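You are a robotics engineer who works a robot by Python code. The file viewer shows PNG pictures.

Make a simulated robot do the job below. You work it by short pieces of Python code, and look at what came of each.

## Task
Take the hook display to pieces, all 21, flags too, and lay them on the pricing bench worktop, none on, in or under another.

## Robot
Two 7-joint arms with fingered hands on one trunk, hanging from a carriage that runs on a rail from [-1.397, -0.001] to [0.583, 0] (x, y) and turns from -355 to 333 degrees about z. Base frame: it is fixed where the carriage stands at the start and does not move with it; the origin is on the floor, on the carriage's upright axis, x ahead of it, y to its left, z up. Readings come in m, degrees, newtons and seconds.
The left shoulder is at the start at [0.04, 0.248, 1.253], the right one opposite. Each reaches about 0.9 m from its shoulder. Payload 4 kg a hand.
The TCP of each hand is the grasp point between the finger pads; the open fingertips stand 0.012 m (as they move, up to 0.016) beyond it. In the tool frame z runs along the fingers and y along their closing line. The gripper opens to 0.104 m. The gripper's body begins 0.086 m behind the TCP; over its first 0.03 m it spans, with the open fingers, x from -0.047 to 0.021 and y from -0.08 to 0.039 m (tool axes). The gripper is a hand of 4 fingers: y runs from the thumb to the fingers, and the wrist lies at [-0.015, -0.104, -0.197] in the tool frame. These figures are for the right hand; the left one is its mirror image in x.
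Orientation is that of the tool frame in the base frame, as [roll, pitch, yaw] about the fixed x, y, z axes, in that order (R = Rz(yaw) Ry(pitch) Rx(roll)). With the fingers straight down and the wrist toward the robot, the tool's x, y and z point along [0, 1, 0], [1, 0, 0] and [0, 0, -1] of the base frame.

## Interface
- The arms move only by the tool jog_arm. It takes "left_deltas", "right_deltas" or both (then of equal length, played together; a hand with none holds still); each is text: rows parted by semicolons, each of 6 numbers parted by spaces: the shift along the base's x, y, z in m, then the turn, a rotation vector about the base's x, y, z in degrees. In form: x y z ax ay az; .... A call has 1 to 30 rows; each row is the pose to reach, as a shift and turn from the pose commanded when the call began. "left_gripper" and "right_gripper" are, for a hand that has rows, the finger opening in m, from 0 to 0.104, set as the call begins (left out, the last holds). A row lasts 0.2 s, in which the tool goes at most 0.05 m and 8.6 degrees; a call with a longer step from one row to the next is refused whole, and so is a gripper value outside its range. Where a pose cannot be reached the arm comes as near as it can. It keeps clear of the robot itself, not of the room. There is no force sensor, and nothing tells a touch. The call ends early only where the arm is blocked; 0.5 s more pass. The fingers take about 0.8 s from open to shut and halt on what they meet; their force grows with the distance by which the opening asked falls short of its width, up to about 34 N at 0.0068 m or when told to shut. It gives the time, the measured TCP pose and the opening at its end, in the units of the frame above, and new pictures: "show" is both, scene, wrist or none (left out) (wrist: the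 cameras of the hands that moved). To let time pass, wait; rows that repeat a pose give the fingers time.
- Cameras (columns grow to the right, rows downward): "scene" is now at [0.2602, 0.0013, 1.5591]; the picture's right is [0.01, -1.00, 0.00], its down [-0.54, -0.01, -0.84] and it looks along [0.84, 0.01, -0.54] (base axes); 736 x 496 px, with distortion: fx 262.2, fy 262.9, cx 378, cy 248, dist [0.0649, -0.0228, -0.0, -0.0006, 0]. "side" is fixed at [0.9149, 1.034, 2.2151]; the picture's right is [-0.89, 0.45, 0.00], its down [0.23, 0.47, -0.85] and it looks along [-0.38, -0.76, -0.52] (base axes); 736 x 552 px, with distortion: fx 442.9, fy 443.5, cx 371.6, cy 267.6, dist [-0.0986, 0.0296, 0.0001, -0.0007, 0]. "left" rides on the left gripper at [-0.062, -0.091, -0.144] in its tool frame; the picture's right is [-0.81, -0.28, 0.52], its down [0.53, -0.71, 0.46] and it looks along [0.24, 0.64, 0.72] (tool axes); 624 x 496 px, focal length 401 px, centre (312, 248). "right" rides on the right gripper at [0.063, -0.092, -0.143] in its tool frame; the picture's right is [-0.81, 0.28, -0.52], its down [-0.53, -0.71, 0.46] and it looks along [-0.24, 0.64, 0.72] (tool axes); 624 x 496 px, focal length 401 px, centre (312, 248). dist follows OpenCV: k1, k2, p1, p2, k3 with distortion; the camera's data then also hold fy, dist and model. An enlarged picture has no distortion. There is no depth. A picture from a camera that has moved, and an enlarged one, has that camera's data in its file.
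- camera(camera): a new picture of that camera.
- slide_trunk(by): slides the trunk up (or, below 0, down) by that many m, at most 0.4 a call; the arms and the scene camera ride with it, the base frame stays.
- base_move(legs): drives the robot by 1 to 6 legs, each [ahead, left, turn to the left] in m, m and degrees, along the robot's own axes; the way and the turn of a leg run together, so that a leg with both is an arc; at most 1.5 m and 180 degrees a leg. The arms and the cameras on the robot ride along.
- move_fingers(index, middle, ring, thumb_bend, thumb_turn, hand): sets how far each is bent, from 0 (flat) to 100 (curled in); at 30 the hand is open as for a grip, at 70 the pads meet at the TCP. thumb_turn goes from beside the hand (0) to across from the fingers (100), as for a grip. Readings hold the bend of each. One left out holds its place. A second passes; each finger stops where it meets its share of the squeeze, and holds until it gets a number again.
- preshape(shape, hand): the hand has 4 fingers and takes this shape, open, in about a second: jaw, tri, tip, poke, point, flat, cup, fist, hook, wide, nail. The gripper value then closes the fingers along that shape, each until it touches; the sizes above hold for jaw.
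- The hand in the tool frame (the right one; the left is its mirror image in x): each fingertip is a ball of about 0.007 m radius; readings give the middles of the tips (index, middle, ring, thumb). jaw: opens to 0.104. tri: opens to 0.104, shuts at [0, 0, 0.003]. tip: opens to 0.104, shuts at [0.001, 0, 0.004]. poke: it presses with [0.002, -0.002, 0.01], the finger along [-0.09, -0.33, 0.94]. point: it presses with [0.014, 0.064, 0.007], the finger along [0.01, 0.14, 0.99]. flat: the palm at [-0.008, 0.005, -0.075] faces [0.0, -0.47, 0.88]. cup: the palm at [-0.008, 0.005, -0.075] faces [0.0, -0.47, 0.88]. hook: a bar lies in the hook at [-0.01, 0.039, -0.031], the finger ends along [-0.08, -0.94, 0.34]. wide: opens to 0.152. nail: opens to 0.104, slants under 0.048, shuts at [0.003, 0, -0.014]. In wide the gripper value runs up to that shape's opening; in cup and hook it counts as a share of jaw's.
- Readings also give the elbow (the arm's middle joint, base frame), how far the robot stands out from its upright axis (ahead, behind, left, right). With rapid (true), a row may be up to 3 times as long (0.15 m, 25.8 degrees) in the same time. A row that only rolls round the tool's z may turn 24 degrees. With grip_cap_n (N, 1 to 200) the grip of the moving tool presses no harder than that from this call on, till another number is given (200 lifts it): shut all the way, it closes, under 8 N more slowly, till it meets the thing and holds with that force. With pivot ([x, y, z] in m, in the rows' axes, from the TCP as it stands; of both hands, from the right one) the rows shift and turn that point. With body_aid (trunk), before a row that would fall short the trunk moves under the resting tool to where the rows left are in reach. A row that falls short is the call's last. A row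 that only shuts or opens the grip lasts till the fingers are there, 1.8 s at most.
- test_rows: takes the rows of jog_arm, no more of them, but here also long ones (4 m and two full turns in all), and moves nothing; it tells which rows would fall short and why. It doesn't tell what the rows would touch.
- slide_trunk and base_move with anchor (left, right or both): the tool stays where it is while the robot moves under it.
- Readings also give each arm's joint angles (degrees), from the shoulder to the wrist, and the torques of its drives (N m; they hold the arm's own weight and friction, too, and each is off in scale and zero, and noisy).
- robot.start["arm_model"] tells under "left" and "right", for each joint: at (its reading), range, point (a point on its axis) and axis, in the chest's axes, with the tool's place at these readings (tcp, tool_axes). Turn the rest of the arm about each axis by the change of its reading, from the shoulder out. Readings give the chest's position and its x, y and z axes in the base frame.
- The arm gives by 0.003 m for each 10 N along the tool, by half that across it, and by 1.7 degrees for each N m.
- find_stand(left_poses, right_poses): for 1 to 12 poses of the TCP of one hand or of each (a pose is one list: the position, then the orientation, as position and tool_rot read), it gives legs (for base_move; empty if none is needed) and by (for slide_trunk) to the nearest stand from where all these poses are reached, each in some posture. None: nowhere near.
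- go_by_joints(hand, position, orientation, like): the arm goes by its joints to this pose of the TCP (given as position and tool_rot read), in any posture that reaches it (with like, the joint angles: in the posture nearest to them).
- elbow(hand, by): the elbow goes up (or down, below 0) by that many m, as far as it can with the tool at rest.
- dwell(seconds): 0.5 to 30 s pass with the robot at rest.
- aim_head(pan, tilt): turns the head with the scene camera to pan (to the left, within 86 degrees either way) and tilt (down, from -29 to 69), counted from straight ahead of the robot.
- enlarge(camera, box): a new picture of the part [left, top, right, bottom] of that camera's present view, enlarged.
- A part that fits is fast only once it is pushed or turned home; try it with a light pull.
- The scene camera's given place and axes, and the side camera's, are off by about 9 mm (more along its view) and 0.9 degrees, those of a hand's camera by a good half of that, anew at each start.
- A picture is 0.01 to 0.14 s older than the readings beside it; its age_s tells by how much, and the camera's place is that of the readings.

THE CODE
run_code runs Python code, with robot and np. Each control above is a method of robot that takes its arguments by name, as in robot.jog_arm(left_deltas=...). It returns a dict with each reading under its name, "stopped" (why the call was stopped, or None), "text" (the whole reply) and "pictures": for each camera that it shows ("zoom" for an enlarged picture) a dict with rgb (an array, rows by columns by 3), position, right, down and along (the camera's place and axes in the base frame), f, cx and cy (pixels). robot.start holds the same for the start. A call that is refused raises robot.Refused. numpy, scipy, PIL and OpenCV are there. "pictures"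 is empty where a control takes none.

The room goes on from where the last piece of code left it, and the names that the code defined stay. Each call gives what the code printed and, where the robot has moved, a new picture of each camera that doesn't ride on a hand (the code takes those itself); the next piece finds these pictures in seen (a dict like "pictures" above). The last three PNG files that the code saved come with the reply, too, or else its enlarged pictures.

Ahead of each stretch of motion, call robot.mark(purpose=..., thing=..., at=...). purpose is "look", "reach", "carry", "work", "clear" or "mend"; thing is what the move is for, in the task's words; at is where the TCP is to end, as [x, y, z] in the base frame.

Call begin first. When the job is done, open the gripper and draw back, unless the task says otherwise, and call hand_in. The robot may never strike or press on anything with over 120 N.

Request:
begin()

```text
The code runs in /workdir/runs/start0.
t: 0.0
left_position: [0.5437, 0.0962, 1.3295]
left_tool_rot: [-179.9, -0.1, 90.0]
left_gripper_width: 0.1034
left_shape: jaw
left_bend: [30.0, 30.0, 30.0, 30.0, 97.0]
left_fingertips: [[-0.0063, 0.0578, 0.0036], [0.0114, 0.0589, 0.0044], [0.0279, 0.0595, 0.0001], [-0.0009, -0.0587, 0.0012]]
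left_joint angles: [92.8, 23.0, -48.6, 94.9, 57.8, -115.2, 52.9]
left_joint torques: [12.03, 0.67, 6.97, 0.6, -0.29, 0.4, -0.21]
left_elbow: [0.3452, 0.3521, 1.2904]
right_position: [0.4365, -0.3812, 1.3833]
right_tool_rot: [-180.0, 0.0, 90.0]
right_gripper_width: 0.1035
right_shape: jaw
right_bend: [30.0, 30.0, 30.0, 30.0, 97.0]
right_fingertips: [[0.0057, 0.0583, 0.0038], [-0.0111, 0.0582, 0.0042], [-0.028, 0.0582, -0.0001], [-0.0002, -0.0591, 0.0019]]
right_joint angles: [94.7, 65.7, -37.0, 104.6, 82.6, -115.2, 31.2]
right_joint torques: [9.9, -0.66, 4.65, -0.33, -0.3, 0.62, 0.07]
right_elbow: [0.1897, -0.5351, 1.2901]
trunk travel left (down, up): [-0.375, 0.388]
robot x, y, heading: [-0.0006, -0.0012, -0.2]
stands out: [0.619, 0.094, 0.434, 0.615]
chest position: [-0.001, -0.0002, 1.253]
chest axes: [[1.0, 0.0, 0.0], [0.0, 1.0, 0.0], [0.0, 0.0, 1.0]]
head pan, tilt: [0.8, 32.4]
at 0 s; pictures: scene, side
```

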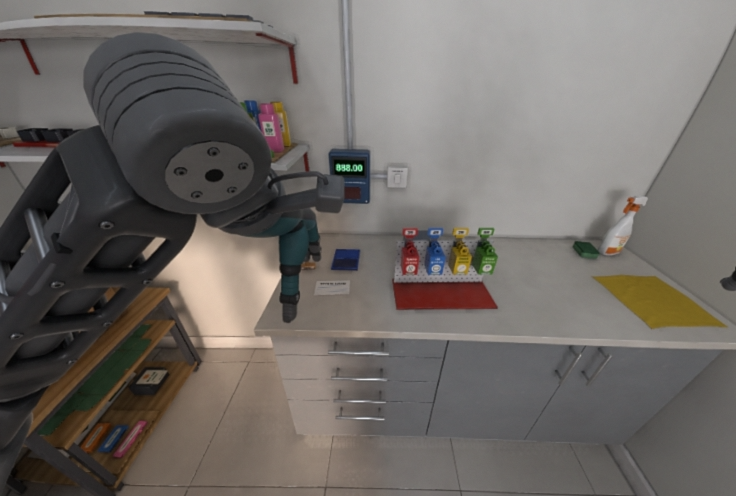

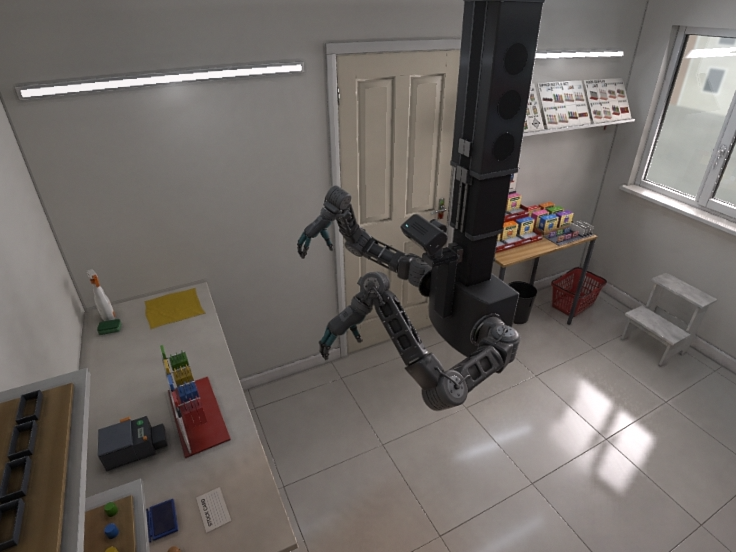

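```python
import json
print(robot.start.keys())
print(json.dumps(robot.start['arm_model'],default=str)[:5000])
r=robot.enlarge(camera='scene',box=[380,215,510,315])
print(r['text'])
r=robot.enlarge(camera='side',box=[130,330,260,470])
print(r['text'])
r=robot.enlarge(camera='side',box=[480,60,640,260])
```

```text
dict_keys(['stopped', 'text', 't', 'left_position', 'left_tool_rot', 'left_gripper_width', 'left_shape', 'left_bend', 'left_fingertips', 'left_joint angles', 'left_joint torques', 'left_elbow', 'right_position', 'right_tool_rot', 'right_gripper_width', 'right_shape', 'right_bend', 'right_fingertips', 'right_joint angles', 'right_joint torques', 'right_elbow', 'trunk travel left (down, up)', 'robot x, y, heading', 'stands out', 'chest position', 'chest axes', 'head pan, tilt', 'pictures', 'arm_model'])
{"left": {"at": [92.85, 23.01, -48.61, 94.89, 57.81, -115.17, 52.85], "range": [[-66.0, 170.0], [-23.0, 147.0], [-147.0, 147.0], [2.0, 144.0], [-164.0, 164.0], [-115.0, 115.0], [-172.0, 172.0]], "point": [[0.04, 0.1765, 0.0], [0.04, 0.2483, 0.0], [0.1295, 0.2863, 0.0045], [0.3463, 0.3539, 0.0356], [0.3955, 0.2829, 0.114], [0.4387, 0.1105, 0.2738], [0.4718, 0.1105, 0.2299]], "axis": [[0.0, -1.0, 0.0], [-0.0497, 0.0, 0.9988], [-0.9193, -0.391, -0.0457], [0.2954, -0.6086, -0.7365], [-0.1808, 0.7213, -0.6686], [-0.6365, -0.604, -0.4796], [-0.6017, 0.0, 0.7987]], "slides": [false, false, false, false, false, false, false], "tcp": [0.5431, 0.0955, 0.0765], "tool_axes": [[-0.0002, 1.0, -0.0001], [1.0, 0.0002, -0.0001], [-0.0001, -0.0001, -1.0]]}, "right": {"at": [94.67, 65.66, -36.97, 104.59, 82.58, -115.17, 31.24], "range": [[-66.0, 170.0], [-23.0, 147.0], [-147.0, 147.0], [2.0, 144.0], [-164.0, 164.0], [-115.0, 115.0], [-172.0, 172.0]], "point": [[0.04, -0.1765, 0.0],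 [0.04, -0.2483, 0.0], [0.08, -0.337, 0.0033], [0.1881, -0.5363, 0.0368], [0.2448, -0.5087, 0.1349], [0.3313, -0.3965, 0.3274], [0.3644, -0.3965, 0.2835]], "axis": [[0.0, -1.0, 0.0], [0.0814, 0.0, -0.9967], [0.4108, -0.9111, 0.0336], [-0.7745, -0.3293, 0.5401], [0.3621, 0.4694, 0.8053], [0.4143, -0.855, 0.312], [0.6018, 0.0001, -0.7987]], "slides": [false, false, false, false, false, false, false], "tcp": [0.4358, -0.3815, 0.1301], "tool_axes": [[-0.0001, 1.0, 0.0001], [1.0, 0.0001, 0.0], [0.0, 0.0001, -1.0]]}}
5.02 times; it has an f, cx and cy of its own
3.70 times; it has an f, cx and cy of its own
at 0 s; pictures: 002_zoom.png, 003_zoom.png, 004_zoom.png
```

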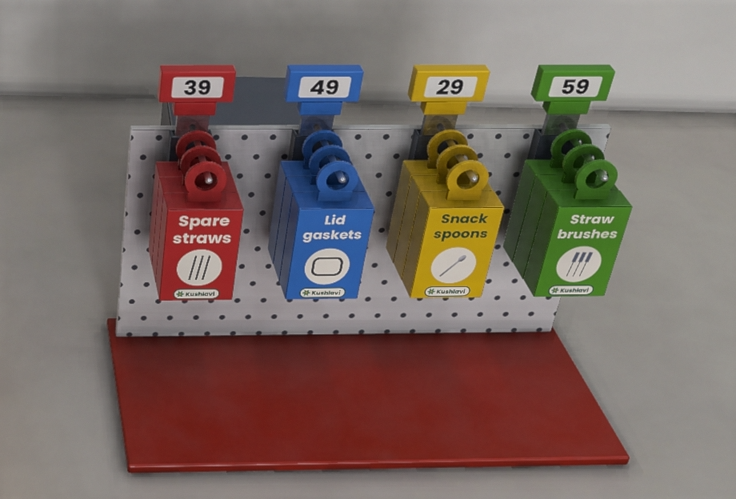

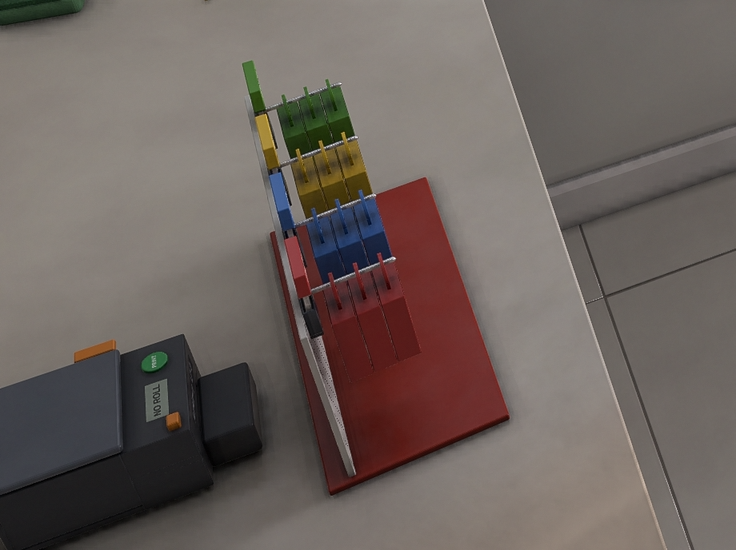

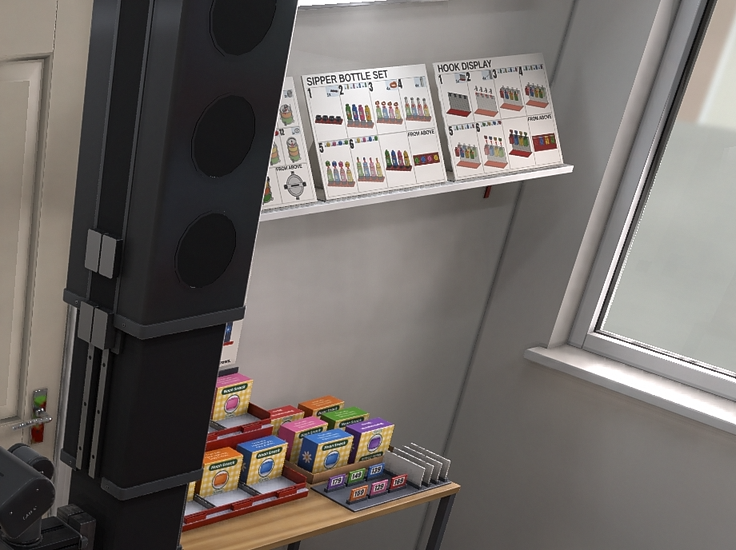

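```python
r=robot.enlarge(camera='side',box=[580,74,640,126])
r=robot.enlarge(camera='scene',box=[390,220,450,280])
r=robot.enlarge(camera='side',box=[160,370,220,430])
```

```text
at 0 s; pictures: 005_zoom.png, 006_zoom.png, 007_zoom.png
```

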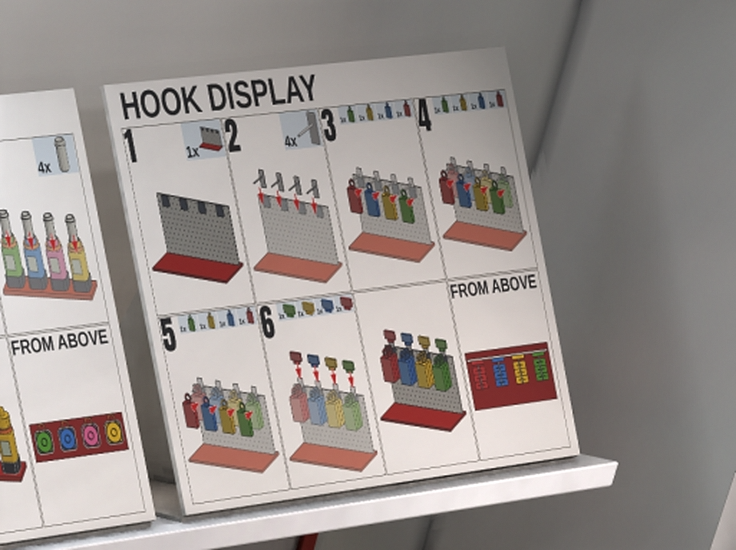

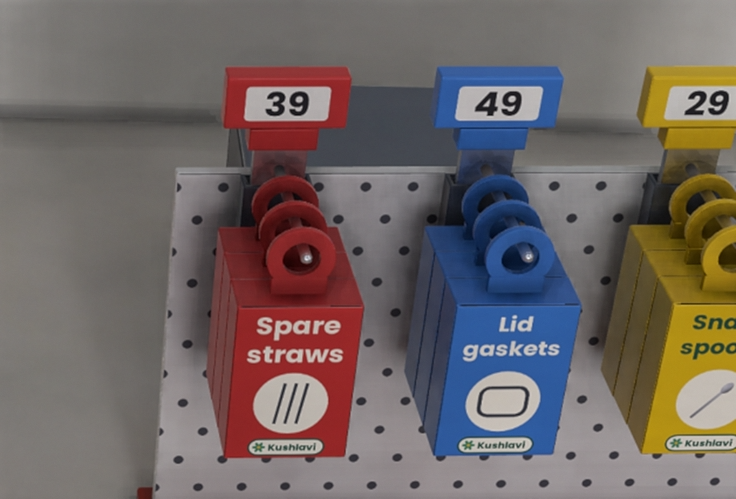

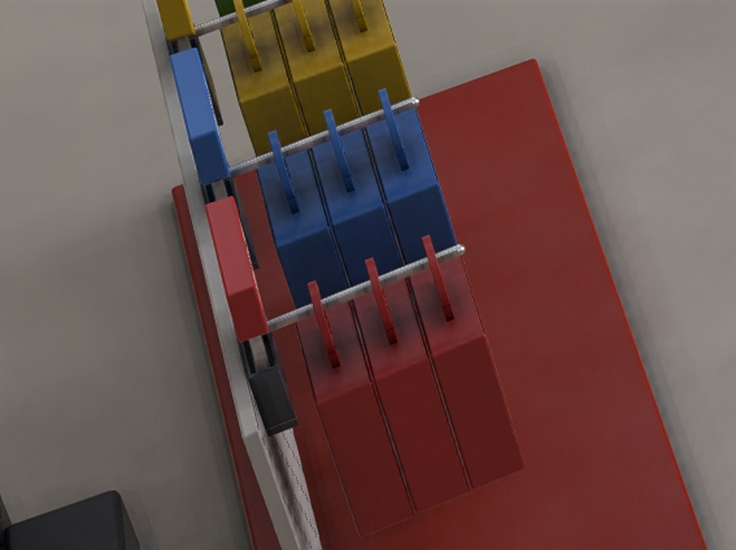

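```python
r=robot.enlarge(camera='side',box=[591,83,611,103])
r=robot.enlarge(camera='side',box=[592,100,622,122])
r=robot.enlarge(camera='scene',box=[280,130,736,360])
for k,p in robot.start['pictures'].items():
    print(k,{a:(b if a!='rgb' else b.shape) for a,b in p.items()})
print({a:(b if a!='rgb' else b.shape) for a,b in r['pictures']['zoom'].items()})
```

```text
scene {'position': array([2.6020e-01, 1.3000e-03, 1.5591e+00]), 'right': array([ 0.0132, -0.9999,  0.    ]), 'down': array([-0.5356, -0.0071, -0.8445]), 'along': array([ 0.8444,  0.0112, -0.5356]), 'f': 262.2, 'cx': 378.0, 'cy': 248.0, 'fy': 262.9, 'dist': array([ 0.0649, -0.0228, -0.    , -0.0006,  0.    ]), 'model': 'radial', 'age_s': 0.021, 'rgb': (496, 736, 3)}
right {'position': array([ 0.3438, -0.3197,  1.5267]), 'right': array([ 0.2739, -0.8106,  0.5176]), 'down': array([-0.7136, -0.532 , -0.4557]), 'along': array([ 0.6447, -0.2446, -0.7242]), 'f': 401.4, 'cx': 312.0, 'cy': 248.0, 'age_s': 0.022, 'rgb': (496, 624, 3)}
left {'position': array([0.4532, 0.0339, 1.4712]), 'right': array([-0.2766, -0.81  , -0.5172]), 'down': array([-0.7127,  0.5338, -0.4549]), 'along': array([ 0.6446,  0.2428, -0.725 ]), 'f': 401.4, 'cx': 312.0, 'cy': 248.0, 'age_s': 0.017, 'rgb': (496, 624, 3)}
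side {'position': array([0.9149, 1.034 , 2.2151]), 'right': array([-0.8944,  0.4473,  0.    ]), 'down': array([ 0.2328,  0.4655, -0.8539]), 'along': array([-0.382 , -0.7637, -0.5204]), 'f': 442.9, 'cx': 371.6, 'cy': 267.6, 'fy': 443.5, 'dist': array([-0.0986,  0.0296,  0.0001, -0.0007,  0.    ]), 'model': 'radial', 'age_s': 0.108, 'rgb': (552, 736, 3)}
{'position': array([2.6020e-01, 1.3000e-03, 1.5591e+00]), 'right': array([ 0.0132, -0.9999,  0.    ]), 'down': array([-0.5356, -0.0071, -0.8445]), 'along': array([ 0.8444,  0.0112, -0.5356]), 'f': 436.7, 'cx': 161.6, 'cy': 254.3, 'age_s': 0.021, 'rgb': (499, 736, 3)}
at 0 s; pictures: 008_zoom.png, 009_zoom.png, 010_zoom.png
```

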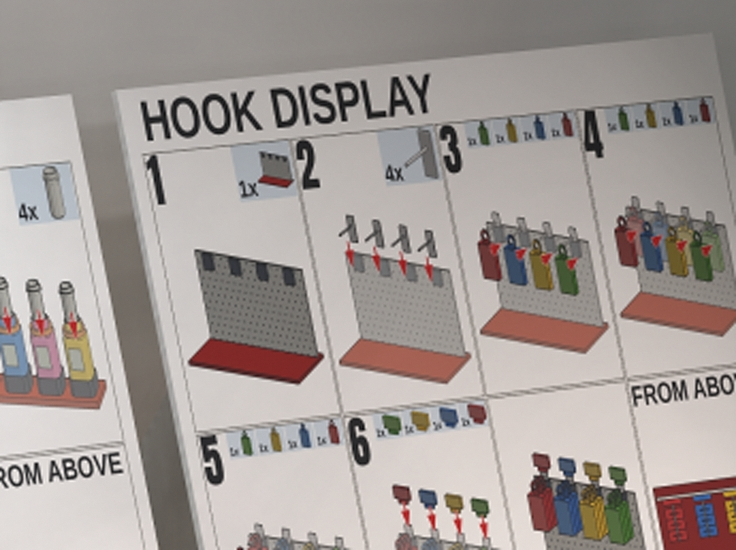

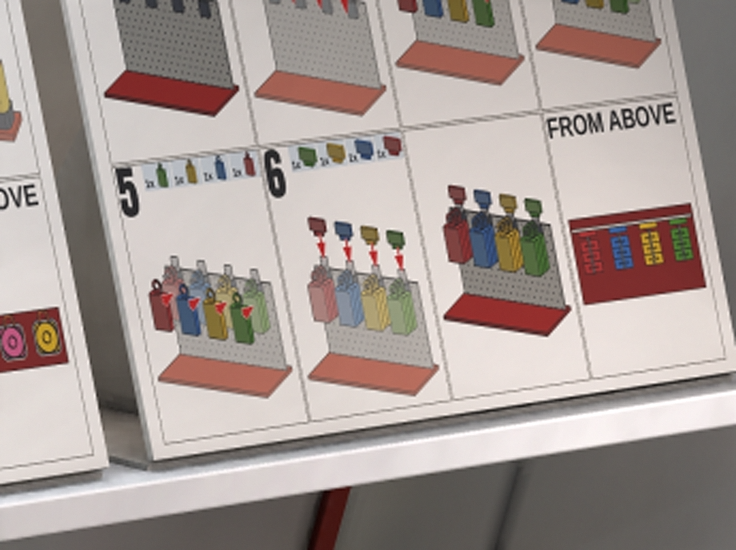

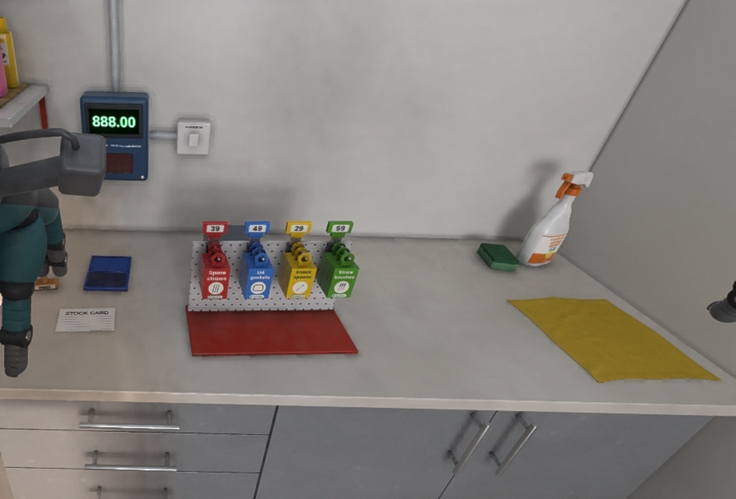

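```python
import cv2
from PIL import Image, ImageDraw
from scipy.spatial.transform import Rotation as Rot
np.set_printoptions(precision=4,suppress=True,linewidth=150)
def ray(p,u,v):
    f=p['f']; fy=p.get('fy',f)
    if 'dist' in p and p['dist'] is not None:
        K=np.array([[f,0,p['cx']],[0,fy,p['cy']],[0,0,1.]])
        x,y=cv2.undistortPoints(np.array([[[u,v]]],float),K,np.array(p['dist'],float))[0,0]
    else:
        x=(u-p['cx'])/f; y=(v-p['cy'])/fy
    d=np.array(p['along'])+x*np.array(p['right'])+y*np.array(p['down'])
    return np.array(p['position'],float),d/np.linalg.norm(d)
def proj(p,X):
    X=np.atleast_2d(np.array(X,float))-np.array(p['position'])
    c=np.stack([X@p['right'],X@p['down'],X@p['along']],1)
    f=p['f']; fy=p.get('fy',f)
    K=np.array([[f,0,p['cx']],[0,fy,p['cy']],[0,0,1.]])
    d=np.array(p['dist'],float) if 'dist' in p else np.zeros(5)
    uv,_=cv2.projectPoints(c,np.zeros(3),np.zeros(3),K,d)
    return uv[:,0,:].squeeze()
def tri(*obs):
    A=np.zeros((3,3));b=np.zeros(3);R=[]
    for p,u,v in obs:
        o,d=ray(p,u,v);M=np.eye(3)-np.outer(d,d);A+=M;b+=M@o;R.append((o,M))
    X=np.linalg.solve(A,b)
    return X,[round(float(np.linalg.norm(M@(X-o))),4) for o,M in R]
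def onz(p,u,v,z):
    o,d=ray(p,u,v);return o+d*(z-o[2])/d[2]
def onx(p,u,v,x):
    o,d=ray(p,u,v);return o+d*(x-o[0])/d[0]
def zoom(cam,box):
    return robot.enlarge(camera=cam,box=box)['pictures']['zoom']
A=zoom('scene',[380,215,510,315]); B=zoom('side',[130,330,260,470])
for n,a,b in [('FL',(128,466),(508,417)),('FR',(629,458),(426,178)),('BL',(108,320),(331,491)),
  ('rod red tip',(208,179),(394,259)),('rod blue',(342,179),(375,196)),('rod yel',(473,178),(358,137)),('rod green',(600,177),(342,84)),
  ('board TL',(131,126),(303,336)),('red flag TL front',(160,69),(298,294)),('green flag TR',(615,68),(251,62)),('red pack bottom left front',(160,300),(420,353)),('red pack top left front',(167,211),(404,299))]:
    print(n,*tri((A,*a),(B,*b)))
S0=robot.start['pictures']['scene']; D0=robot.start['pictures']['side']
print('bench FL', tri((S0,255,331),(D0,296,546)))
Image.fromarray(robot.start['pictures']['left']['rgb']).save('l.png')
Image.fromarray(robot.start['pictures']['right']['rgb']).save('r.png')
Image.fromarray(zoom('side',[60,260,330,552])['rgb']).save('s.png')
```

```text
FL [ 0.9142 -0.0588  0.9095] [0.0089, 0.0089]
FR [ 0.9353 -0.4101  0.9018] [0.0104, 0.0104]
BL [ 1.0696 -0.0502  0.9104] [0.0088, 0.0088]
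rod red tip [ 0.9728 -0.1041  1.1035] [0.0068, 0.0068]
rod blue [ 0.978  -0.1912  1.101 ] [0.007, 0.007]
rod yel [ 0.9824 -0.2773  1.1002] [0.0076, 0.0076]
rod green [ 0.9874 -0.3618  1.0991] [0.0083, 0.0083]
board TL [ 1.0527 -0.0592  1.0956] [0.0073, 0.0073]
red flag TL front [ 1.0495 -0.0732  1.1372] [0.0013, 0.0013]
green flag TR [ 1.0607 -0.3871  1.1387] [0.0065, 0.0065]
red pack bottom left front [ 0.9718 -0.0791  1.0071] [0.0083, 0.0083]
red pack top left front [ 0.9726 -0.0792  1.0786] [0.0069, 0.0069]
bench FL (array([0.8217, 0.3839, 0.9026]), [0.0084, 0.0084])
at 0 s; pictures: l.png, r.png, s.png
```

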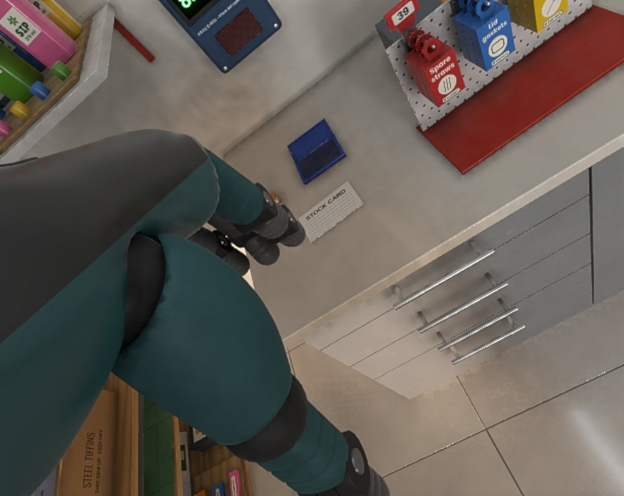

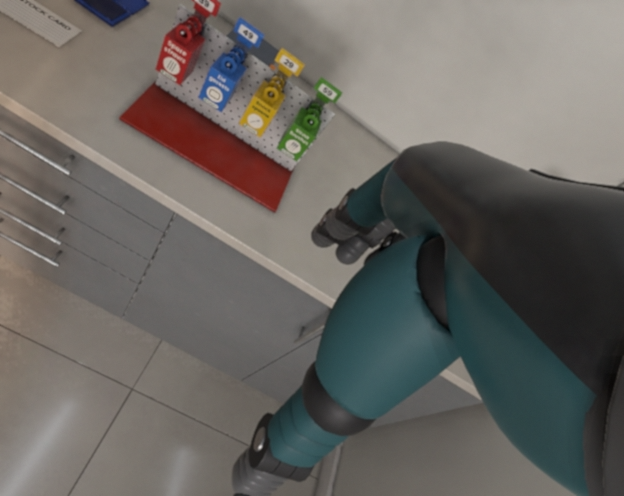

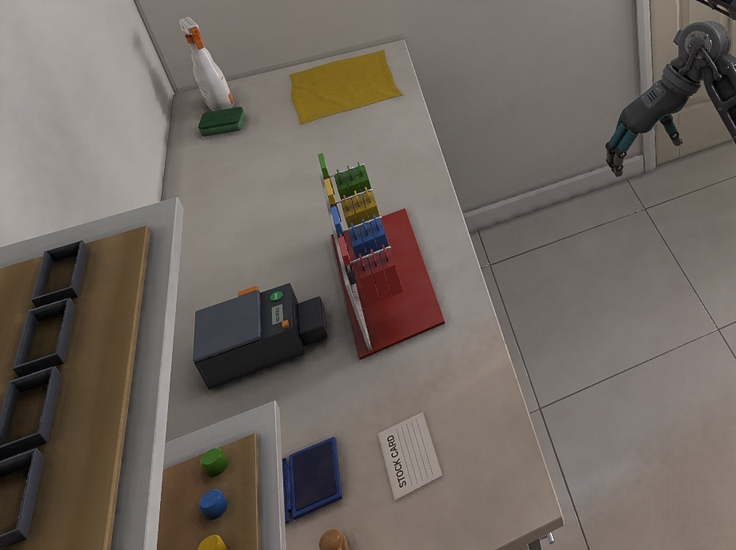

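```python
L0=zoom('left',[360,0,624,190]); R0=zoom('right',[110,0,360,220])
C=zoom('side',[60,260,330,552])
```

```text
at 0 s; pictures: 014_zoom.png, 015_zoom.png, 016_zoom.png
```

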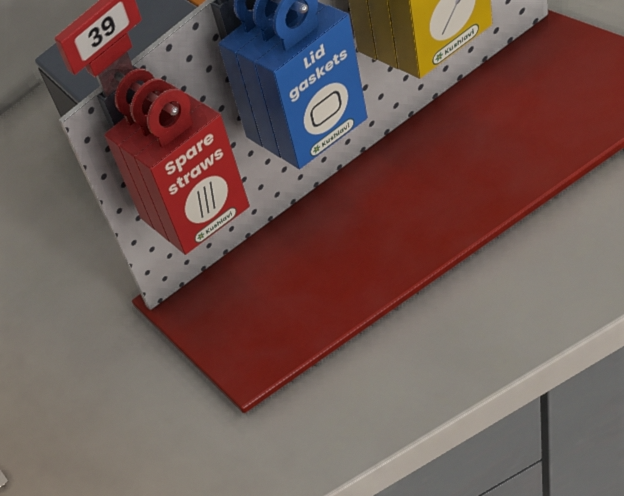

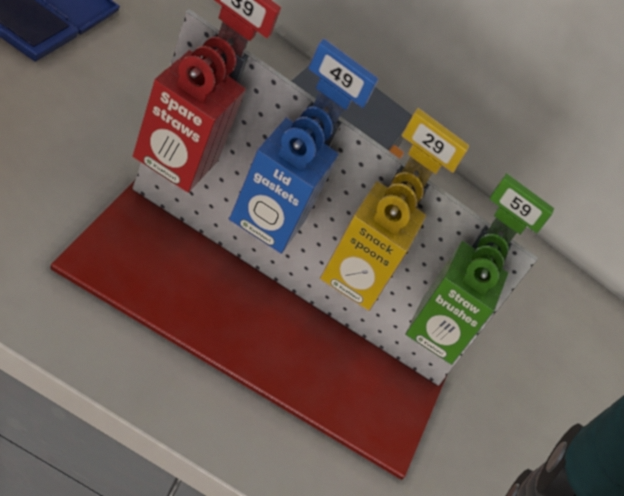

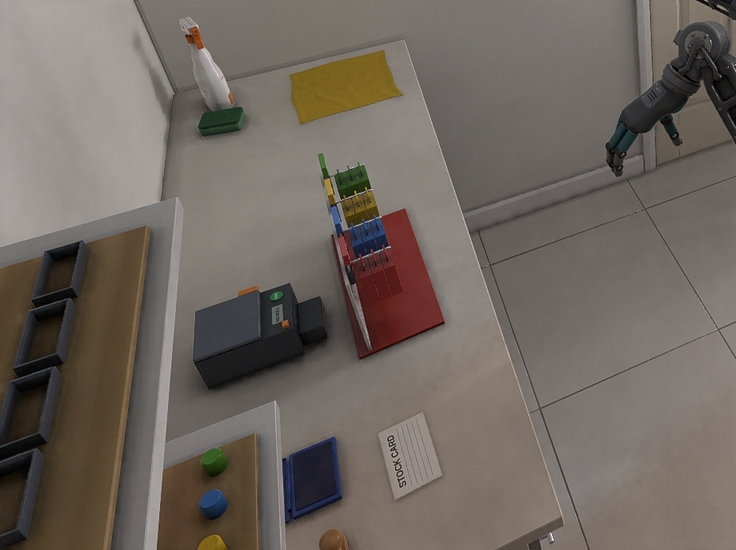

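```python
from scipy.optimize import least_squares
E=zoom('scene',[280,130,736,360])
L1=robot.start['pictures']['left']; R1=robot.start['pictures']['right']
OBS={ # name: list of (camname,pic,u,v)
'FL':[('scene',A,128,466),('side',B,508,417),('left',L0,245,408),('right',R0,52,265)],
'FR':[('scene',A,629,458),('side',B,426,178),('right',R0,405,475)],
'BL':[('scene',A,108,320),('side',B,331,491),('left',L0,133,300)],
'rodR':[('scene',A,208,179),('side',B,394,259),('left',L0,174,109),('right',R0,193,75)],
'rodB':[('scene',A,342,179),('side',B,375,196),('left',L0,300,11),('right',R0,297,146)],
'rodY':[('scene',A,473,178),('side',B,358,137),('right',R0,393,212)],
'rodG':[('scene',A,600,177),('side',B,342,84),('right',R0,483,274)],
'boardTL':[('scene',A,131,127),('side',B,305,336),('left',L0,62,119),('right',R0,187,13)],
'boardTR':[('scene',A,610,126),('right',R0,536,259)],
'boardBL':[('scene',A,116,336),('side',B,355,473),('left',L0,149,309),('right',R0,134,188)],
'boardBR':[('scene',A,552,331),('left',L0,548,12),('right',R0,440,383)],
'pRBL':[('scene',A,160,300),('side',B,420,353),('left',L0,186,253),('right',R0,134,156)],
'pRBR':[('scene',A,232,299),('left',L0,249,206),('right',R0,190,192)],
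'pRTL':[('scene',A,167,211),('side',B,404,299),('left',L0,154,161),('right',R0,156,79)],
'pRTR':[('scene',A,243,210),('left',L0,221,116),('right',R0,214,117)],
'pBBL':[('scene',A,286,299),('left',L0,299,169),('right',R0,229,217)],
'pBBR':[('scene',A,358,298),('left',L0,367,118),('right',R0,282,252)],
'pYBL':[('scene',A,411,298),('left',L0,419,78),('right',R0,322,277)],
'pYBR':[('scene',A,482,297),('left',L0,492,24),('right',R0,371,309)],
'pGBL':[('scene',A,535,297),('right',R0,408,334)],
'pGBR':[('scene',A,604,295),('right',R0,454,364)],
'flR':[('scene',A,198,87),('left',L0,101,33)],
'flB':[('scene',A,324,87),('right',R0,341,76)],
'flY':[('scene',A,450,87),('right',R0,433,142)],
'flG':[('scene',A,574,87),('right',R0,520,206)],
'benchFL':[('scene',S0,255,331),('side',D0,296,546)],
'cloth1':[('scene',E,507,300),('side',C,301,123)],
'cloth2':[('scene',E,599,381),('side',C,402,96)],
'cloth3':[('scene',E,720,379),('side',C,385,50)],
'card1':[('scene',E,115,308),('side',C,378,433),('left',L1,348,182)],
'card2':[('scene',E,114,330),('side',C,423,412),('left',L1,363,204)],
'card3':[('scene',E,55,331),('side',C,442,475),('left',L1,311,241)],
}
SIG={'scene':(0.009,0.9),'side':(0.009,0.9),'left':(0.005,0.5),'right':(0.005,0.5)}
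def corr(p,c):
    # c: 6 numbers in camera axes (shift, rotvec rad)
    M=np.stack([p['right'],p['down'],p['along']],1)
    M2=M@Rot.from_rotvec(c[3:6]).as_matrix()
    q=dict(p); q['position']=np.array(p['position'])+M@c[:3]; q['right'],q['down'],q['along']=M2.T
    return q
def bundle(OBS,px=1.0,extra=None):
    names=list(OBS); cams=list(SIG)
    X0=np.array([tri(*[(p,u,v) for c,p,u,v in OBS[n]])[0] for n in names])
    def res(x):
        cc={c:x[6*i:6*i+6] for i,c in enumerate(cams)}; X=x[24:].reshape(-1,3); r=[]
        for c in cams:
            r+=list(cc[c][:3]/(SIG[c][0]/1.5)); r+=list(cc[c][3:]/np.radians(SIG[c][1]/1.5))
        cache={}
        for n,P in zip(names,X):
            for c,p,u,v in OBS[n]:
                if id(p) not in cache: cache[id(p)]=corr(p,cc[c])
                r+=list((proj(cache[id(p)],P)-[u,v])/px)
        if extra: r+=list(extra(dict(zip(names,X))))
        return np.array(r)
    s=least_squares(res,np.r_[np.zeros(24),X0.ravel()],loss='soft_l1')
    return {c:s.x[6*i:6*i+6] for i,c in enumerate(cams)},dict(zip(names,s.x[24:].reshape(-1,3))),s
def ex(P):
    return [(P['FL'][2]-P['FR'][2])/.0007,(P['FL'][2]-P['BL'][2])/.0007,(P['rodR'][2]-P['rodG'][2])/.0007,(P['card1'][2]-P['benchFL'][2])/.002,(P['cloth2'][2]-P['card1'][2])/.004]
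CC,P,s=bundle(OBS,extra=ex)
for c in CC: print(c,CC[c][:3],np.degrees(CC[c][3:]))
for n in P: print(n,P[n])
print(np.sqrt(np.mean(s.fun**2)),np.abs(s.fun).max())
```

```text
scene [0.0061 0.0009 0.0037] [-0.0256  0.6511 -1.0781]
side [-0.0001 -0.0006  0.0012] [ 0.2278  0.0711 -0.5557]
left [-0.001   0.002   0.0045] [-0.0628  0.1626 -0.0909]
right [ 0.002  -0.0001 -0.0054] [ 0.0572 -0.3362  0.3114]
FL [ 0.9097 -0.0735  0.9043]
FR [ 0.931  -0.4214  0.9043]
BL [ 1.0664 -0.0644  0.9045]
rodR [ 0.9687 -0.1153  1.1008]
rodB [ 0.9741 -0.2009  1.0999]
rodY [ 0.9783 -0.2867  1.1006]
rodG [ 0.9837 -0.3712  1.1006]
boardTL [ 1.0476 -0.0705  1.0912]
boardTR [ 1.0661 -0.4085  1.0907]
boardBL [ 1.0443 -0.07    0.9074]
boardBR [ 1.0636 -0.4096  0.9082]
pRBL [ 0.9675 -0.0914  1.0039]
pRBR [ 0.9707 -0.1401  1.0035]
pRTL [ 0.9682 -0.091   1.0765]
pRTR [ 0.9669 -0.1391  1.0794]
pBBL [ 0.9698 -0.1762  1.0058]
pBBR [ 0.9733 -0.2256  1.0052]
pYBL [ 0.9779 -0.2635  1.0035]
pYBR [ 0.9792 -0.3123  1.0046]
pGBL [ 0.9846 -0.3508  1.0016]
pGBR [ 0.9884 -0.3996  1.0015]
flR [ 1.0492 -0.1139  1.1232]
flB [ 1.0399 -0.197   1.1308]
flY [ 1.0433 -0.2823  1.1318]
flG [ 1.0514 -0.3689  1.1297]
benchFL [0.8157 0.3698 0.8968]
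cloth1 [ 1.1291 -0.8651  0.8993]
cloth2 [ 0.8724 -0.8797  0.8977]
cloth3 [ 0.8843 -1.132   0.8998]
card1 [1.0549 0.1008 0.8989]
card2 [0.9786 0.0964 0.9021]
card3 [0.9699 0.2215 0.9034]
0.8941765576247553 8.069405919192093
at 0 s; pictures: 017_zoom.png
```

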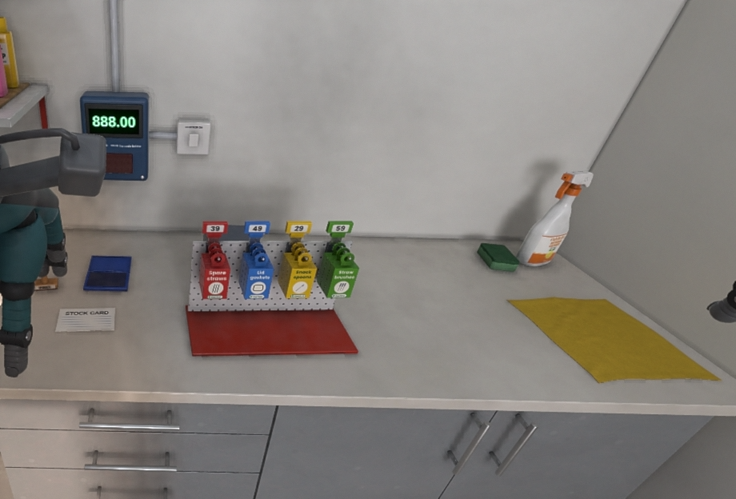

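```python
Cc=corr(C,CC['side']); Ec=corr(E,CC['scene']); Sc=corr(S0,CC['scene']); Dc=corr(D0,CC['side'])
zt=0.898
for n,uv in dict(benchFR=(404,38),benchFL=(562,518),benchBR=(175,94),benchB=(163,200),sponge=(243,125),sponge2=(200,135),cloth1=(301,123),cloth2=(402,96),cloth4=(290,75),printerFL=(326,340),printerBL=(208,388),printer2=(303,355),ink1=(341,497),ink2=(335,438),ink3=(286,520),card=(395,500),stamp=(333,540)).items():
    print(n,onz(Cc,*uv,zt))
for uv in [(0,389),(300,396),(700,405),(300,235),(520,238)]: print(uv,onz(Ec,*uv,zt))
print('shelf low corner',tri((Sc,308,146),(Dc,141,480)))
print('shelf low corner',tri((Ec,47,86),(Cc,277,401)))
print('shelf up corner',tri((Sc,290,32),(Cc,181,198)))
print('scanner',onx(Ec,148,92,1.38),onx(Ec,148,180,1.38),onx(Ec,194,138,1.43))
AM=robot.start['arm_model']
def fk(side,q,full=False):
    m=AM[side]; R=np.eye(3); t=np.zeros(3); pts=[]
    for i in range(7):
        a=np.array(m['axis'][i]);a=a/np.linalg.norm(a); p=np.array(m['point'][i])
        pts.append(R@p+t)
        Ri=Rot.from_rotvec(a*np.radians(q[i]-m['at'][i])).as_matrix()
        t=R@(p-Ri@p)+t; R=R@Ri
    pos=R@np.array(m['tcp'])+t; Rt=R@np.array(m['tool_axes']).T
    return (pos,Rt,np.array(pts)) if full else (pos,Rt)
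print(fk('right',robot.start['right_joint angles'],True))
```

```text
benchFR [ 0.8226 -1.1789  0.898 ]
benchFL [0.8128 0.3692 0.898 ]
benchBR [ 1.4348 -1.1555  0.898 ]
benchB [ 1.4312 -0.702   0.898 ]
sponge [ 1.2661 -0.9252  0.898 ]
sponge2 [ 1.365  -0.9281  0.898 ]
cloth1 [ 1.1294 -0.8686  0.898 ]
cloth2 [ 0.8729 -0.8754  0.898 ]
cloth4 [ 1.1463 -1.1169  0.898 ]
printerFL [ 1.121  -0.1375  0.898 ]
printerBL [ 1.3199 -0.1239  0.898 ]
printer2 [ 1.1623 -0.1217  0.898 ]
ink1 [1.1217 0.1828 0.898 ]
ink2 [1.122  0.0753 0.898 ]
ink3 [1.2021 0.1818 0.898 ]
card [1.0446 0.2257 0.898 ]
stamp [1.1385 0.2449 0.898 ]
(0, 389) [0.8146 0.2913 0.898 ]
(300, 396) [ 0.8163 -0.2716  0.898 ]
(700, 405) [ 0.8194 -1.0265  0.898 ]
(300, 235) [ 1.4312 -0.4278  0.898 ]
(520, 238) [ 1.4482 -1.1144  0.898 ]
shelf low corner (array([1.1353, 0.2613, 1.3394]), [0.0491, 0.0491])
shelf low corner (array([1.1323, 0.2598, 1.3418]), [0.0494, 0.0494])
shelf up corner (array([1.1333, 0.2416, 1.6307]), [0.016, 0.016])
scanner [1.38   0.0387 1.3177] [1.38   0.0375 1.0869] [ 1.43   -0.0845  1.1908]
(array([ 0.4355, -0.3818,  0.1301]), array([[-0.0002,  1.    , -0.0005],
       [ 1.    ,  0.0002, -0.0007],
       [-0.0007, -0.0005, -1.    ]]), array([[ 0.04  , -0.1765,  0.    ],
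       [ 0.04  , -0.2483,  0.    ],
       [ 0.0799, -0.337 ,  0.0033],
       [ 0.1879, -0.5364,  0.0369],
       [ 0.2446, -0.5088,  0.135 ],
       [ 0.3311, -0.3966,  0.3274],
       [ 0.3642, -0.3966,  0.2835]]))
at 0 s; pictures: none, as the robot has not moved
```

```python
import time
L1c=corr(L1,CC['left'])
print('shelf low front corner',tri((L1c,104,112),(Cc,277,401)))
def Rm(rpy): return Rot.from_euler('xyz',rpy,degrees=True).as_matrix()
def rpy(R): return Rot.from_matrix(R).as_euler('xyz',degrees=True)
def Rz(a): return Rot.from_euler('z',a,degrees=True).as_matrix()
def Ry(a): return Rot.from_euler('y',a,degrees=True).as_matrix()
def Rx(a): return Rot.from_euler('x',a,degrees=True).as_matrix()
RH=np.array([[0,0,1.],[0,-1,0],[1,0,0]]).T   # tool x up, y to the right, z ahead
RD=np.array([[0,1,0.],[1,0,0],[0,0,-1]]).T   # fingers down, wrist to the robot
YAW=3.4
def pose(p,R): return list(map(float,p))+list(map(float,rpy(R)))
import warnings; warnings.filterwarnings('ignore')
poses=[pose([0.92,-0.118,1.045],Rz(YAW)@RH),pose([0.935,-0.375,1.045],Rz(YAW)@RH),pose([1.02,-0.112,1.04],Rz(YAW)@RH),
 pose([1.05,-0.11,1.16],Rz(YAW)@Ry(35)@RH),pose([1.06,-0.37,1.16],Rz(YAW)@Ry(35)@RH),
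 pose([1.18,-0.54,0.912],RD),pose([1.10,-0.655,0.912],RD),pose([1.02,-0.77,0.912],RD),pose([0.86,-0.54,0.912],RD),pose([0.88,0.15,0.93],RD)]
r=robot.find_stand(right_poses=poses); print(r['text'])
# trunk outline from the side camera
T=zoom('side',[400,200,540,400])
```

```text
shelf low front corner (array([1.1022, 0.3155, 1.2965]), [0.0285, 0.0285])
legs: None
by: None
at 0 s; pictures: scene, side, 019_zoom.png
```

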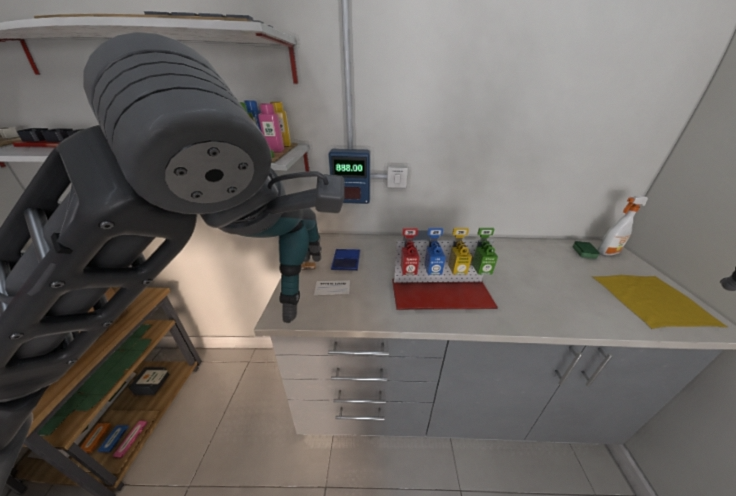

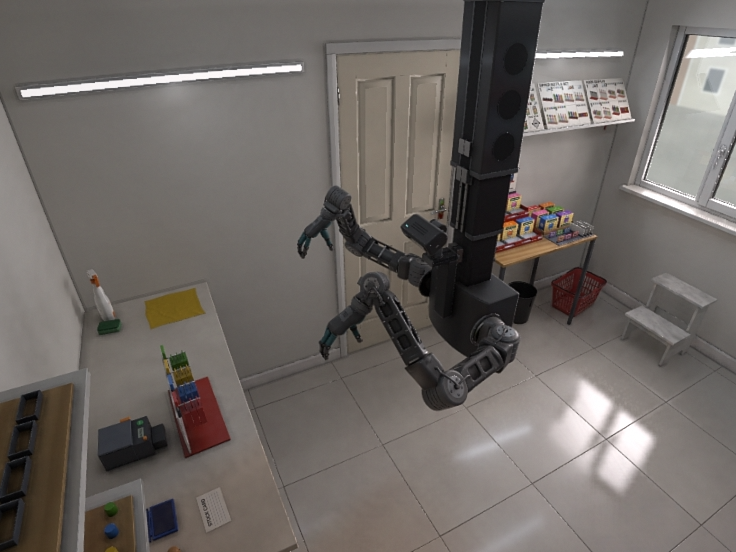

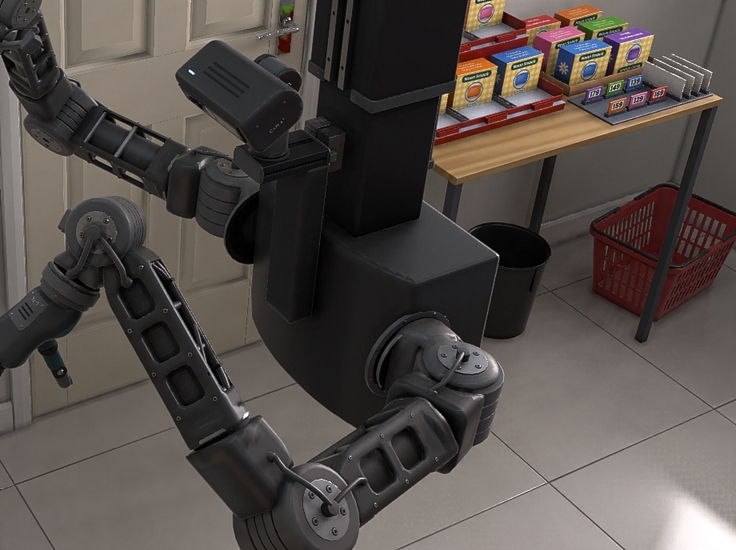

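```python
def rotm(a,t):
    c,s=np.cos(t),np.sin(t); K=np.array([[0,-a[2],a[1]],[a[2],0,-a[0]],[-a[1],a[0],0]])
    return np.eye(3)+s*K+(1-c)*K@K
MM={s:dict(ax=np.array(AM[s]['axis'])/np.linalg.norm(AM[s]['axis'],axis=1)[:,None],pt=np.array(AM[s]['point']),at=np.array(AM[s]['at']),tcp=np.array(AM[s]['tcp']),R=Rot.from_matrix(np.array(AM[s]['tool_axes']).T).as_matrix(),rg=np.array(AM[s]['range'])) for s in AM}
def fkJ(side,q):
    m=MM[side]; R=np.eye(3); t=np.zeros(3); pts=[];axs=[]
    for i in range(7):
        pts.append(R@m['pt'][i]+t); axs.append(R@m['ax'][i])
        Ri=rotm(m['ax'][i],np.radians(q[i]-m['at'][i]))
        t=R@(m['pt'][i]-Ri@m['pt'][i])+t; R=R@Ri
    pos=R@m['tcp']+t; pts=np.array(pts);axs=np.array(axs)
    J=np.vstack([np.cross(axs,pos-pts).T,axs.T])
    return pos,R@m['R'],J,pts
def ik(side,p,R,q0,it=60):
    q=np.array(q0,float); rg=MM[side]['rg']
    for k in range(it):
        pos,Rt,J,pts=fkJ(side,q)
        e=np.r_[p-pos,0.3*Rot.from_matrix(R@Rt.T).as_rotvec()]; J=J.copy(); J[3:]*=0.3
        if np.linalg.norm(e)<2e-4: return q,True,pts
        for _ in range(2):
            dq=np.degrees(J.T@np.linalg.solve(J@J.T+1e-4*np.eye(6),e))
            bad=((q<=rg[:,0]+1e-6)&(dq<0))|((q>=rg[:,1]-1e-6)&(dq>0))
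            if not bad.any(): break
            J[:,bad]=0
        dq*=min(1,20/np.abs(dq).max()); q=np.clip(q+dq,rg[:,0],rg[:,1])
    return q,False,pts
rng=np.random.default_rng(0)
def sols(side,p,R,chest,head=0,n=30):
    H=Rz(head); pc=H.T@(np.array(p)-chest); Rc=H.T@R; rg=MM[side]['rg']; out=[]
    for k in range(n):
        q,ok,pts=ik(side,pc,Rc,rng.uniform(rg[:,0]*.7,rg[:,1]*.7))
        if ok: out.append((np.min(np.minimum(q-rg[:,0],rg[:,1]-q)),q,H@pts[3]+chest,H@pts[5]+chest))
    out.sort(key=lambda a:-a[0]); return out
for ps in poses:
    o=sols('right',ps[:3],Rm(ps[3:]),np.array([0.52,0,1.253]))
    print(np.round(ps,2),len(o))
    for a in o[:2]: print('    ',round(a[0]),a[1].round(0),a[2].round(2),a[3].round(2))
for sel in ([0,1,2],[0,1,2,3,4,8],[5,6,7],[9],[0,1,2,6,7,8],[0,1,2,5,6,7,8]):
    print(sel,robot.find_stand(right_poses=[poses[i] for i in sel])['text'].replace('\n','; '))
```

```text
[   0.92   -0.12    1.04 -176.6   -90.      0.  ] 15
     16 [-28.  -2. -42. 128.  77.  66. -18.] [ 0.43 -0.22  0.96] [ 0.72 -0.03  1.03]
     16 [-22.   4. -46. 128.  82.  74. -20.] [ 0.46 -0.25  0.94] [ 0.72 -0.03  1.03]
[   0.94   -0.38    1.04 -176.6   -90.      0.  ] 21
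     3 [  64.   82. -117.  141.  -40. -104. -152.] [ 0.62 -0.57  1.21] [ 0.73 -0.28  1.03]
     3 [  29.   83.  -81.  141.  -43. -101. -156.] [ 0.6  -0.57  1.19] [ 0.73 -0.28  1.03]
[   1.02   -0.11    1.04 -176.6   -90.      0.  ] 20
     28 [ -1.   6. -44. 116.  98.  80. -21.] [ 0.58 -0.26  0.93] [ 0.82 -0.02  1.03]
     14 [ -6.   0. -39. 116. -87. -73. 158.] [ 0.55 -0.23  0.93] [ 0.82 -0.02  1.03]
[  1.05  -0.11   1.16 180.   -55.     3.4 ] 21
     11 [ 125.   19. -119.  120.   65. -104. -160.] [ 0.83 -0.33  1.42] [ 0.87 -0.02  1.26]
     8 [  23.  -15.  -34.  120.  -63. -107.  100.] [ 0.71 -0.15  0.98] [ 0.87 -0.02  1.26]
[  1.06  -0.37   1.16 180.   -55.     3.4 ] 26
     11 [ -42.  111.   41.  133. -144.   89.   -9.] [ 0.67 -0.54  1.34] [ 0.88 -0.28  1.26]
     11 [  20.   22.   -2.  133.  -17. -103.   99.] [ 0.69 -0.37  0.98] [ 0.88 -0.28  1.26]
[  1.18  -0.54   0.91 180.     0.    90.  ] 20
     58 [ 45.  53. -36.  60.  64. -54.  -7.] [ 0.73 -0.5   1.12] [ 1.08 -0.55  1.11]
     58 [ 42.  48. -24.  60.  57. -57.  -9.] [ 0.73 -0.48  1.1 ] [ 1.08 -0.55  1.11]
[  1.1   -0.66   0.91 180.     0.    90.  ] 16
     55 [ 31.  59. -15.  57.  72. -57. -25.] [ 0.68 -0.52  1.12] [ 1.   -0.67  1.11]
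     55 [ 34.  63. -24.  57.  78. -53. -24.] [ 0.67 -0.53  1.13] [ 1.   -0.67  1.11]
[  1.02  -0.77   0.91 180.     0.    90.  ] 18
     36 [ 39.  47.  33.  38.  38. -74. -57.] [ 0.71 -0.5   1.11] [ 0.92 -0.78  1.11]
     36 [ 52.  38.  62.  38.   2. -78. -69.] [ 0.76 -0.47  1.12] [ 0.92 -0.78  1.11]
[  0.86  -0.54   0.91 180.     0.    90.  ] 27
     24 [ 14. 120. -64. 120.   3.  -3. 100.] [ 0.54 -0.54  1.39] [ 0.76 -0.55  1.11]
     24 [ 13. 120. -63. 120.  -3.  -3. 106.] [ 0.54 -0.54  1.39] [ 0.76 -0.55  1.11]
[  0.88   0.15   0.93 180.     0.    90.  ] 22
     18 [  85.   -5. -106.  106.   47.  -92.  116.] [ 0.88 -0.19  1.22] [0.78 0.14 1.13]
     17 [  88.   -6. -108.  106. -130.   90.  -61.] [ 0.88 -0.18  1.23] [0.78 0.14 1.13]
[0, 1, 2] legs: [[0.2993, 0.0002, 0.0]]; by: -0.1
[0, 1, 2, 3, 4, 8] legs: [[0.3743, 0.0003, 0.0]]; by: 0.0
[5, 6, 7] legs: [[0.5797, 0.0004, 0.0], [0.0, 0.0, 15.0]]; by: -0.1
[9] legs: [[0.3743, 0.0003, 0.0]]; by: 0.0
[0, 1, 2, 6, 7, 8] legs: None; by: None
[0, 1, 2, 5, 6, 7, 8] legs: None; by: None
at 0 s; pictures: scene, side
```

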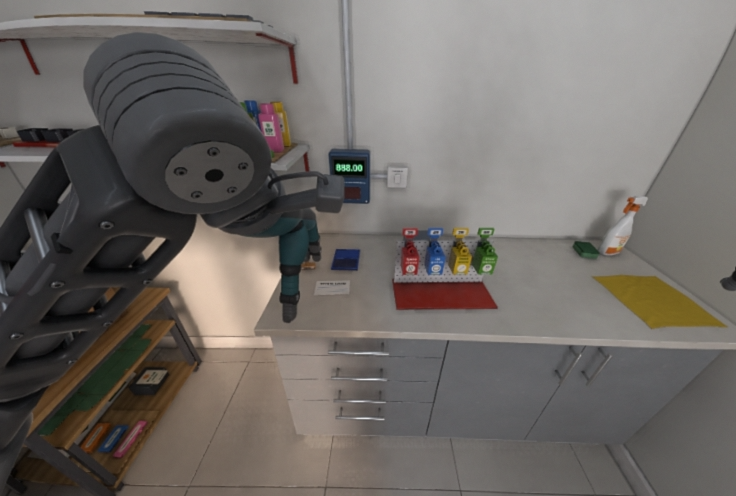

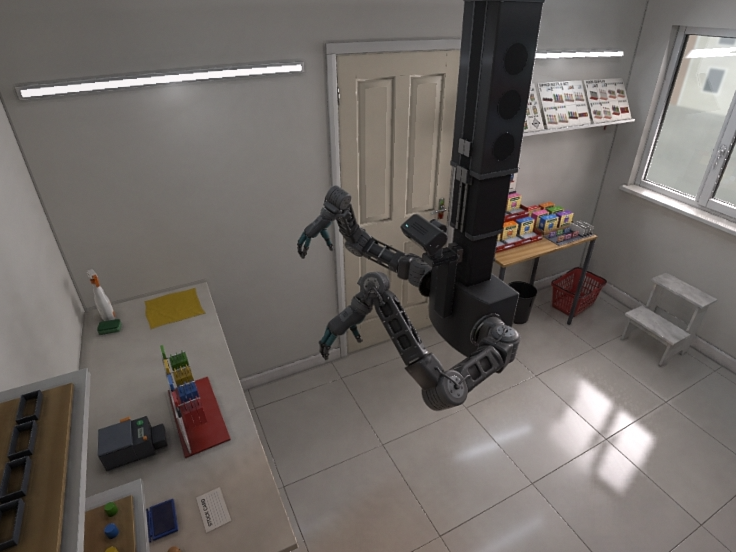

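```python
def fmt(rows): return '; '.join(' '.join('%.5f'%v for v in r) for r in rows)
def delta(p0,R0_,p,R): return np.r_[np.array(p)-p0,np.degrees(Rot.from_matrix(R@R0_.T).as_rotvec())]
st=robot.start
def test(wps,x0=0,side='right',dz=0,cur=None):
    p0,R0_=cur if cur else (np.array(st[side+'_position']),Rm(st[side+'_tool_rot']))
    rows=[delta(p0,R0_,np.array(p)-[x0,0,dz],R) for p,R in wps]
    return robot.test_rows(**{side+'_deltas':fmt(rows)})
G=Rz(YAW)@RH; GF=Rz(YAW)@Ry(35)@RH
for x0 in (0.38,0.43,0.48):
    w=[([0.98,-0.37,1.2],GF),([1.06,-0.37,1.125],GF),([1.05,-0.11,1.125],GF),([0.92,-0.118,1.045],G),([1.02,-0.112,1.04],G),([0.92,-0.118,1.045],G),([0.93,-0.375,1.045],G),([1.03,-0.37,1.045],G),([0.93,-0.375,1.045],G),([0.86,-0.54,0.912],RD),([1.10,-0.54,0.912],RD),([1.02,-0.655,0.912],RD),([0.94,-0.77,0.912],RD),([0.92,-0.118,1.045],G),([0.86,0.0,0.912],RD),([0.86,0.12,0.912],RD)]
    r=test(w,x0); print(x0,r['text'],[k for k in r.keys()])
```

```text
0.38 right hand would fall short: row 11, 12, 13, 14 (row 11: joint 1, 5 at its end (1 is at the shoulder); short by 0.08 m and 0.0 degrees; another posture of the arm reaches the last pose; with body_aid the robot looks for a place from which the rows are in reach)
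right fingertips at the last pose, as now bent (base frame): [[0.537, 0.126, 0.909], [0.538, 0.109, 0.908], [0.538, 0.092, 0.912], [0.42, 0.12, 0.91]] ['stopped', 'text', 'right hand would fall short', 'right fingertips at the last pose, as now bent (base frame)', 'pictures']
0.43 right hand would fall short: row 4, 5, 11, 12, 13, 14 (row 4: joint 6, 7 at its end (1 is at the shoulder); short by 0.145 m and 36.0 degrees; another posture of the arm reaches the last pose; with body_aid the robot looks for a place from which the rows are in reach)
right fingertips at the last pose, as now bent (base frame): [[0.487, 0.126, 0.909], [0.488, 0.109, 0.908], [0.488, 0.092, 0.912], [0.37, 0.12, 0.91]] ['stopped', 'text', 'right hand would fall short', 'right fingertips at the last pose, as now bent (base frame)', 'pictures']
0.48 right hand would fall short: row 3, 4, 5, 6, 7, 14 (row 3: joint 6, 7 at its end (1 is at the shoulder); short by 0.076 m and 0.0 degrees; another posture of the arm reaches the last pose; with body_aid the robot looks for a place from which the rows are in reach)
right fingertips at the last pose, as now bent (base frame): [[0.437, 0.126, 0.909], [0.438, 0.109, 0.908], [0.438, 0.092, 0.912], [0.32, 0.12, 0.91]] ['stopped', 'text', 'right hand would fall short', 'right fingertips at the last pose, as now bent (base frame)', 'pictures']
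at 0 s; pictures: scene, side
```

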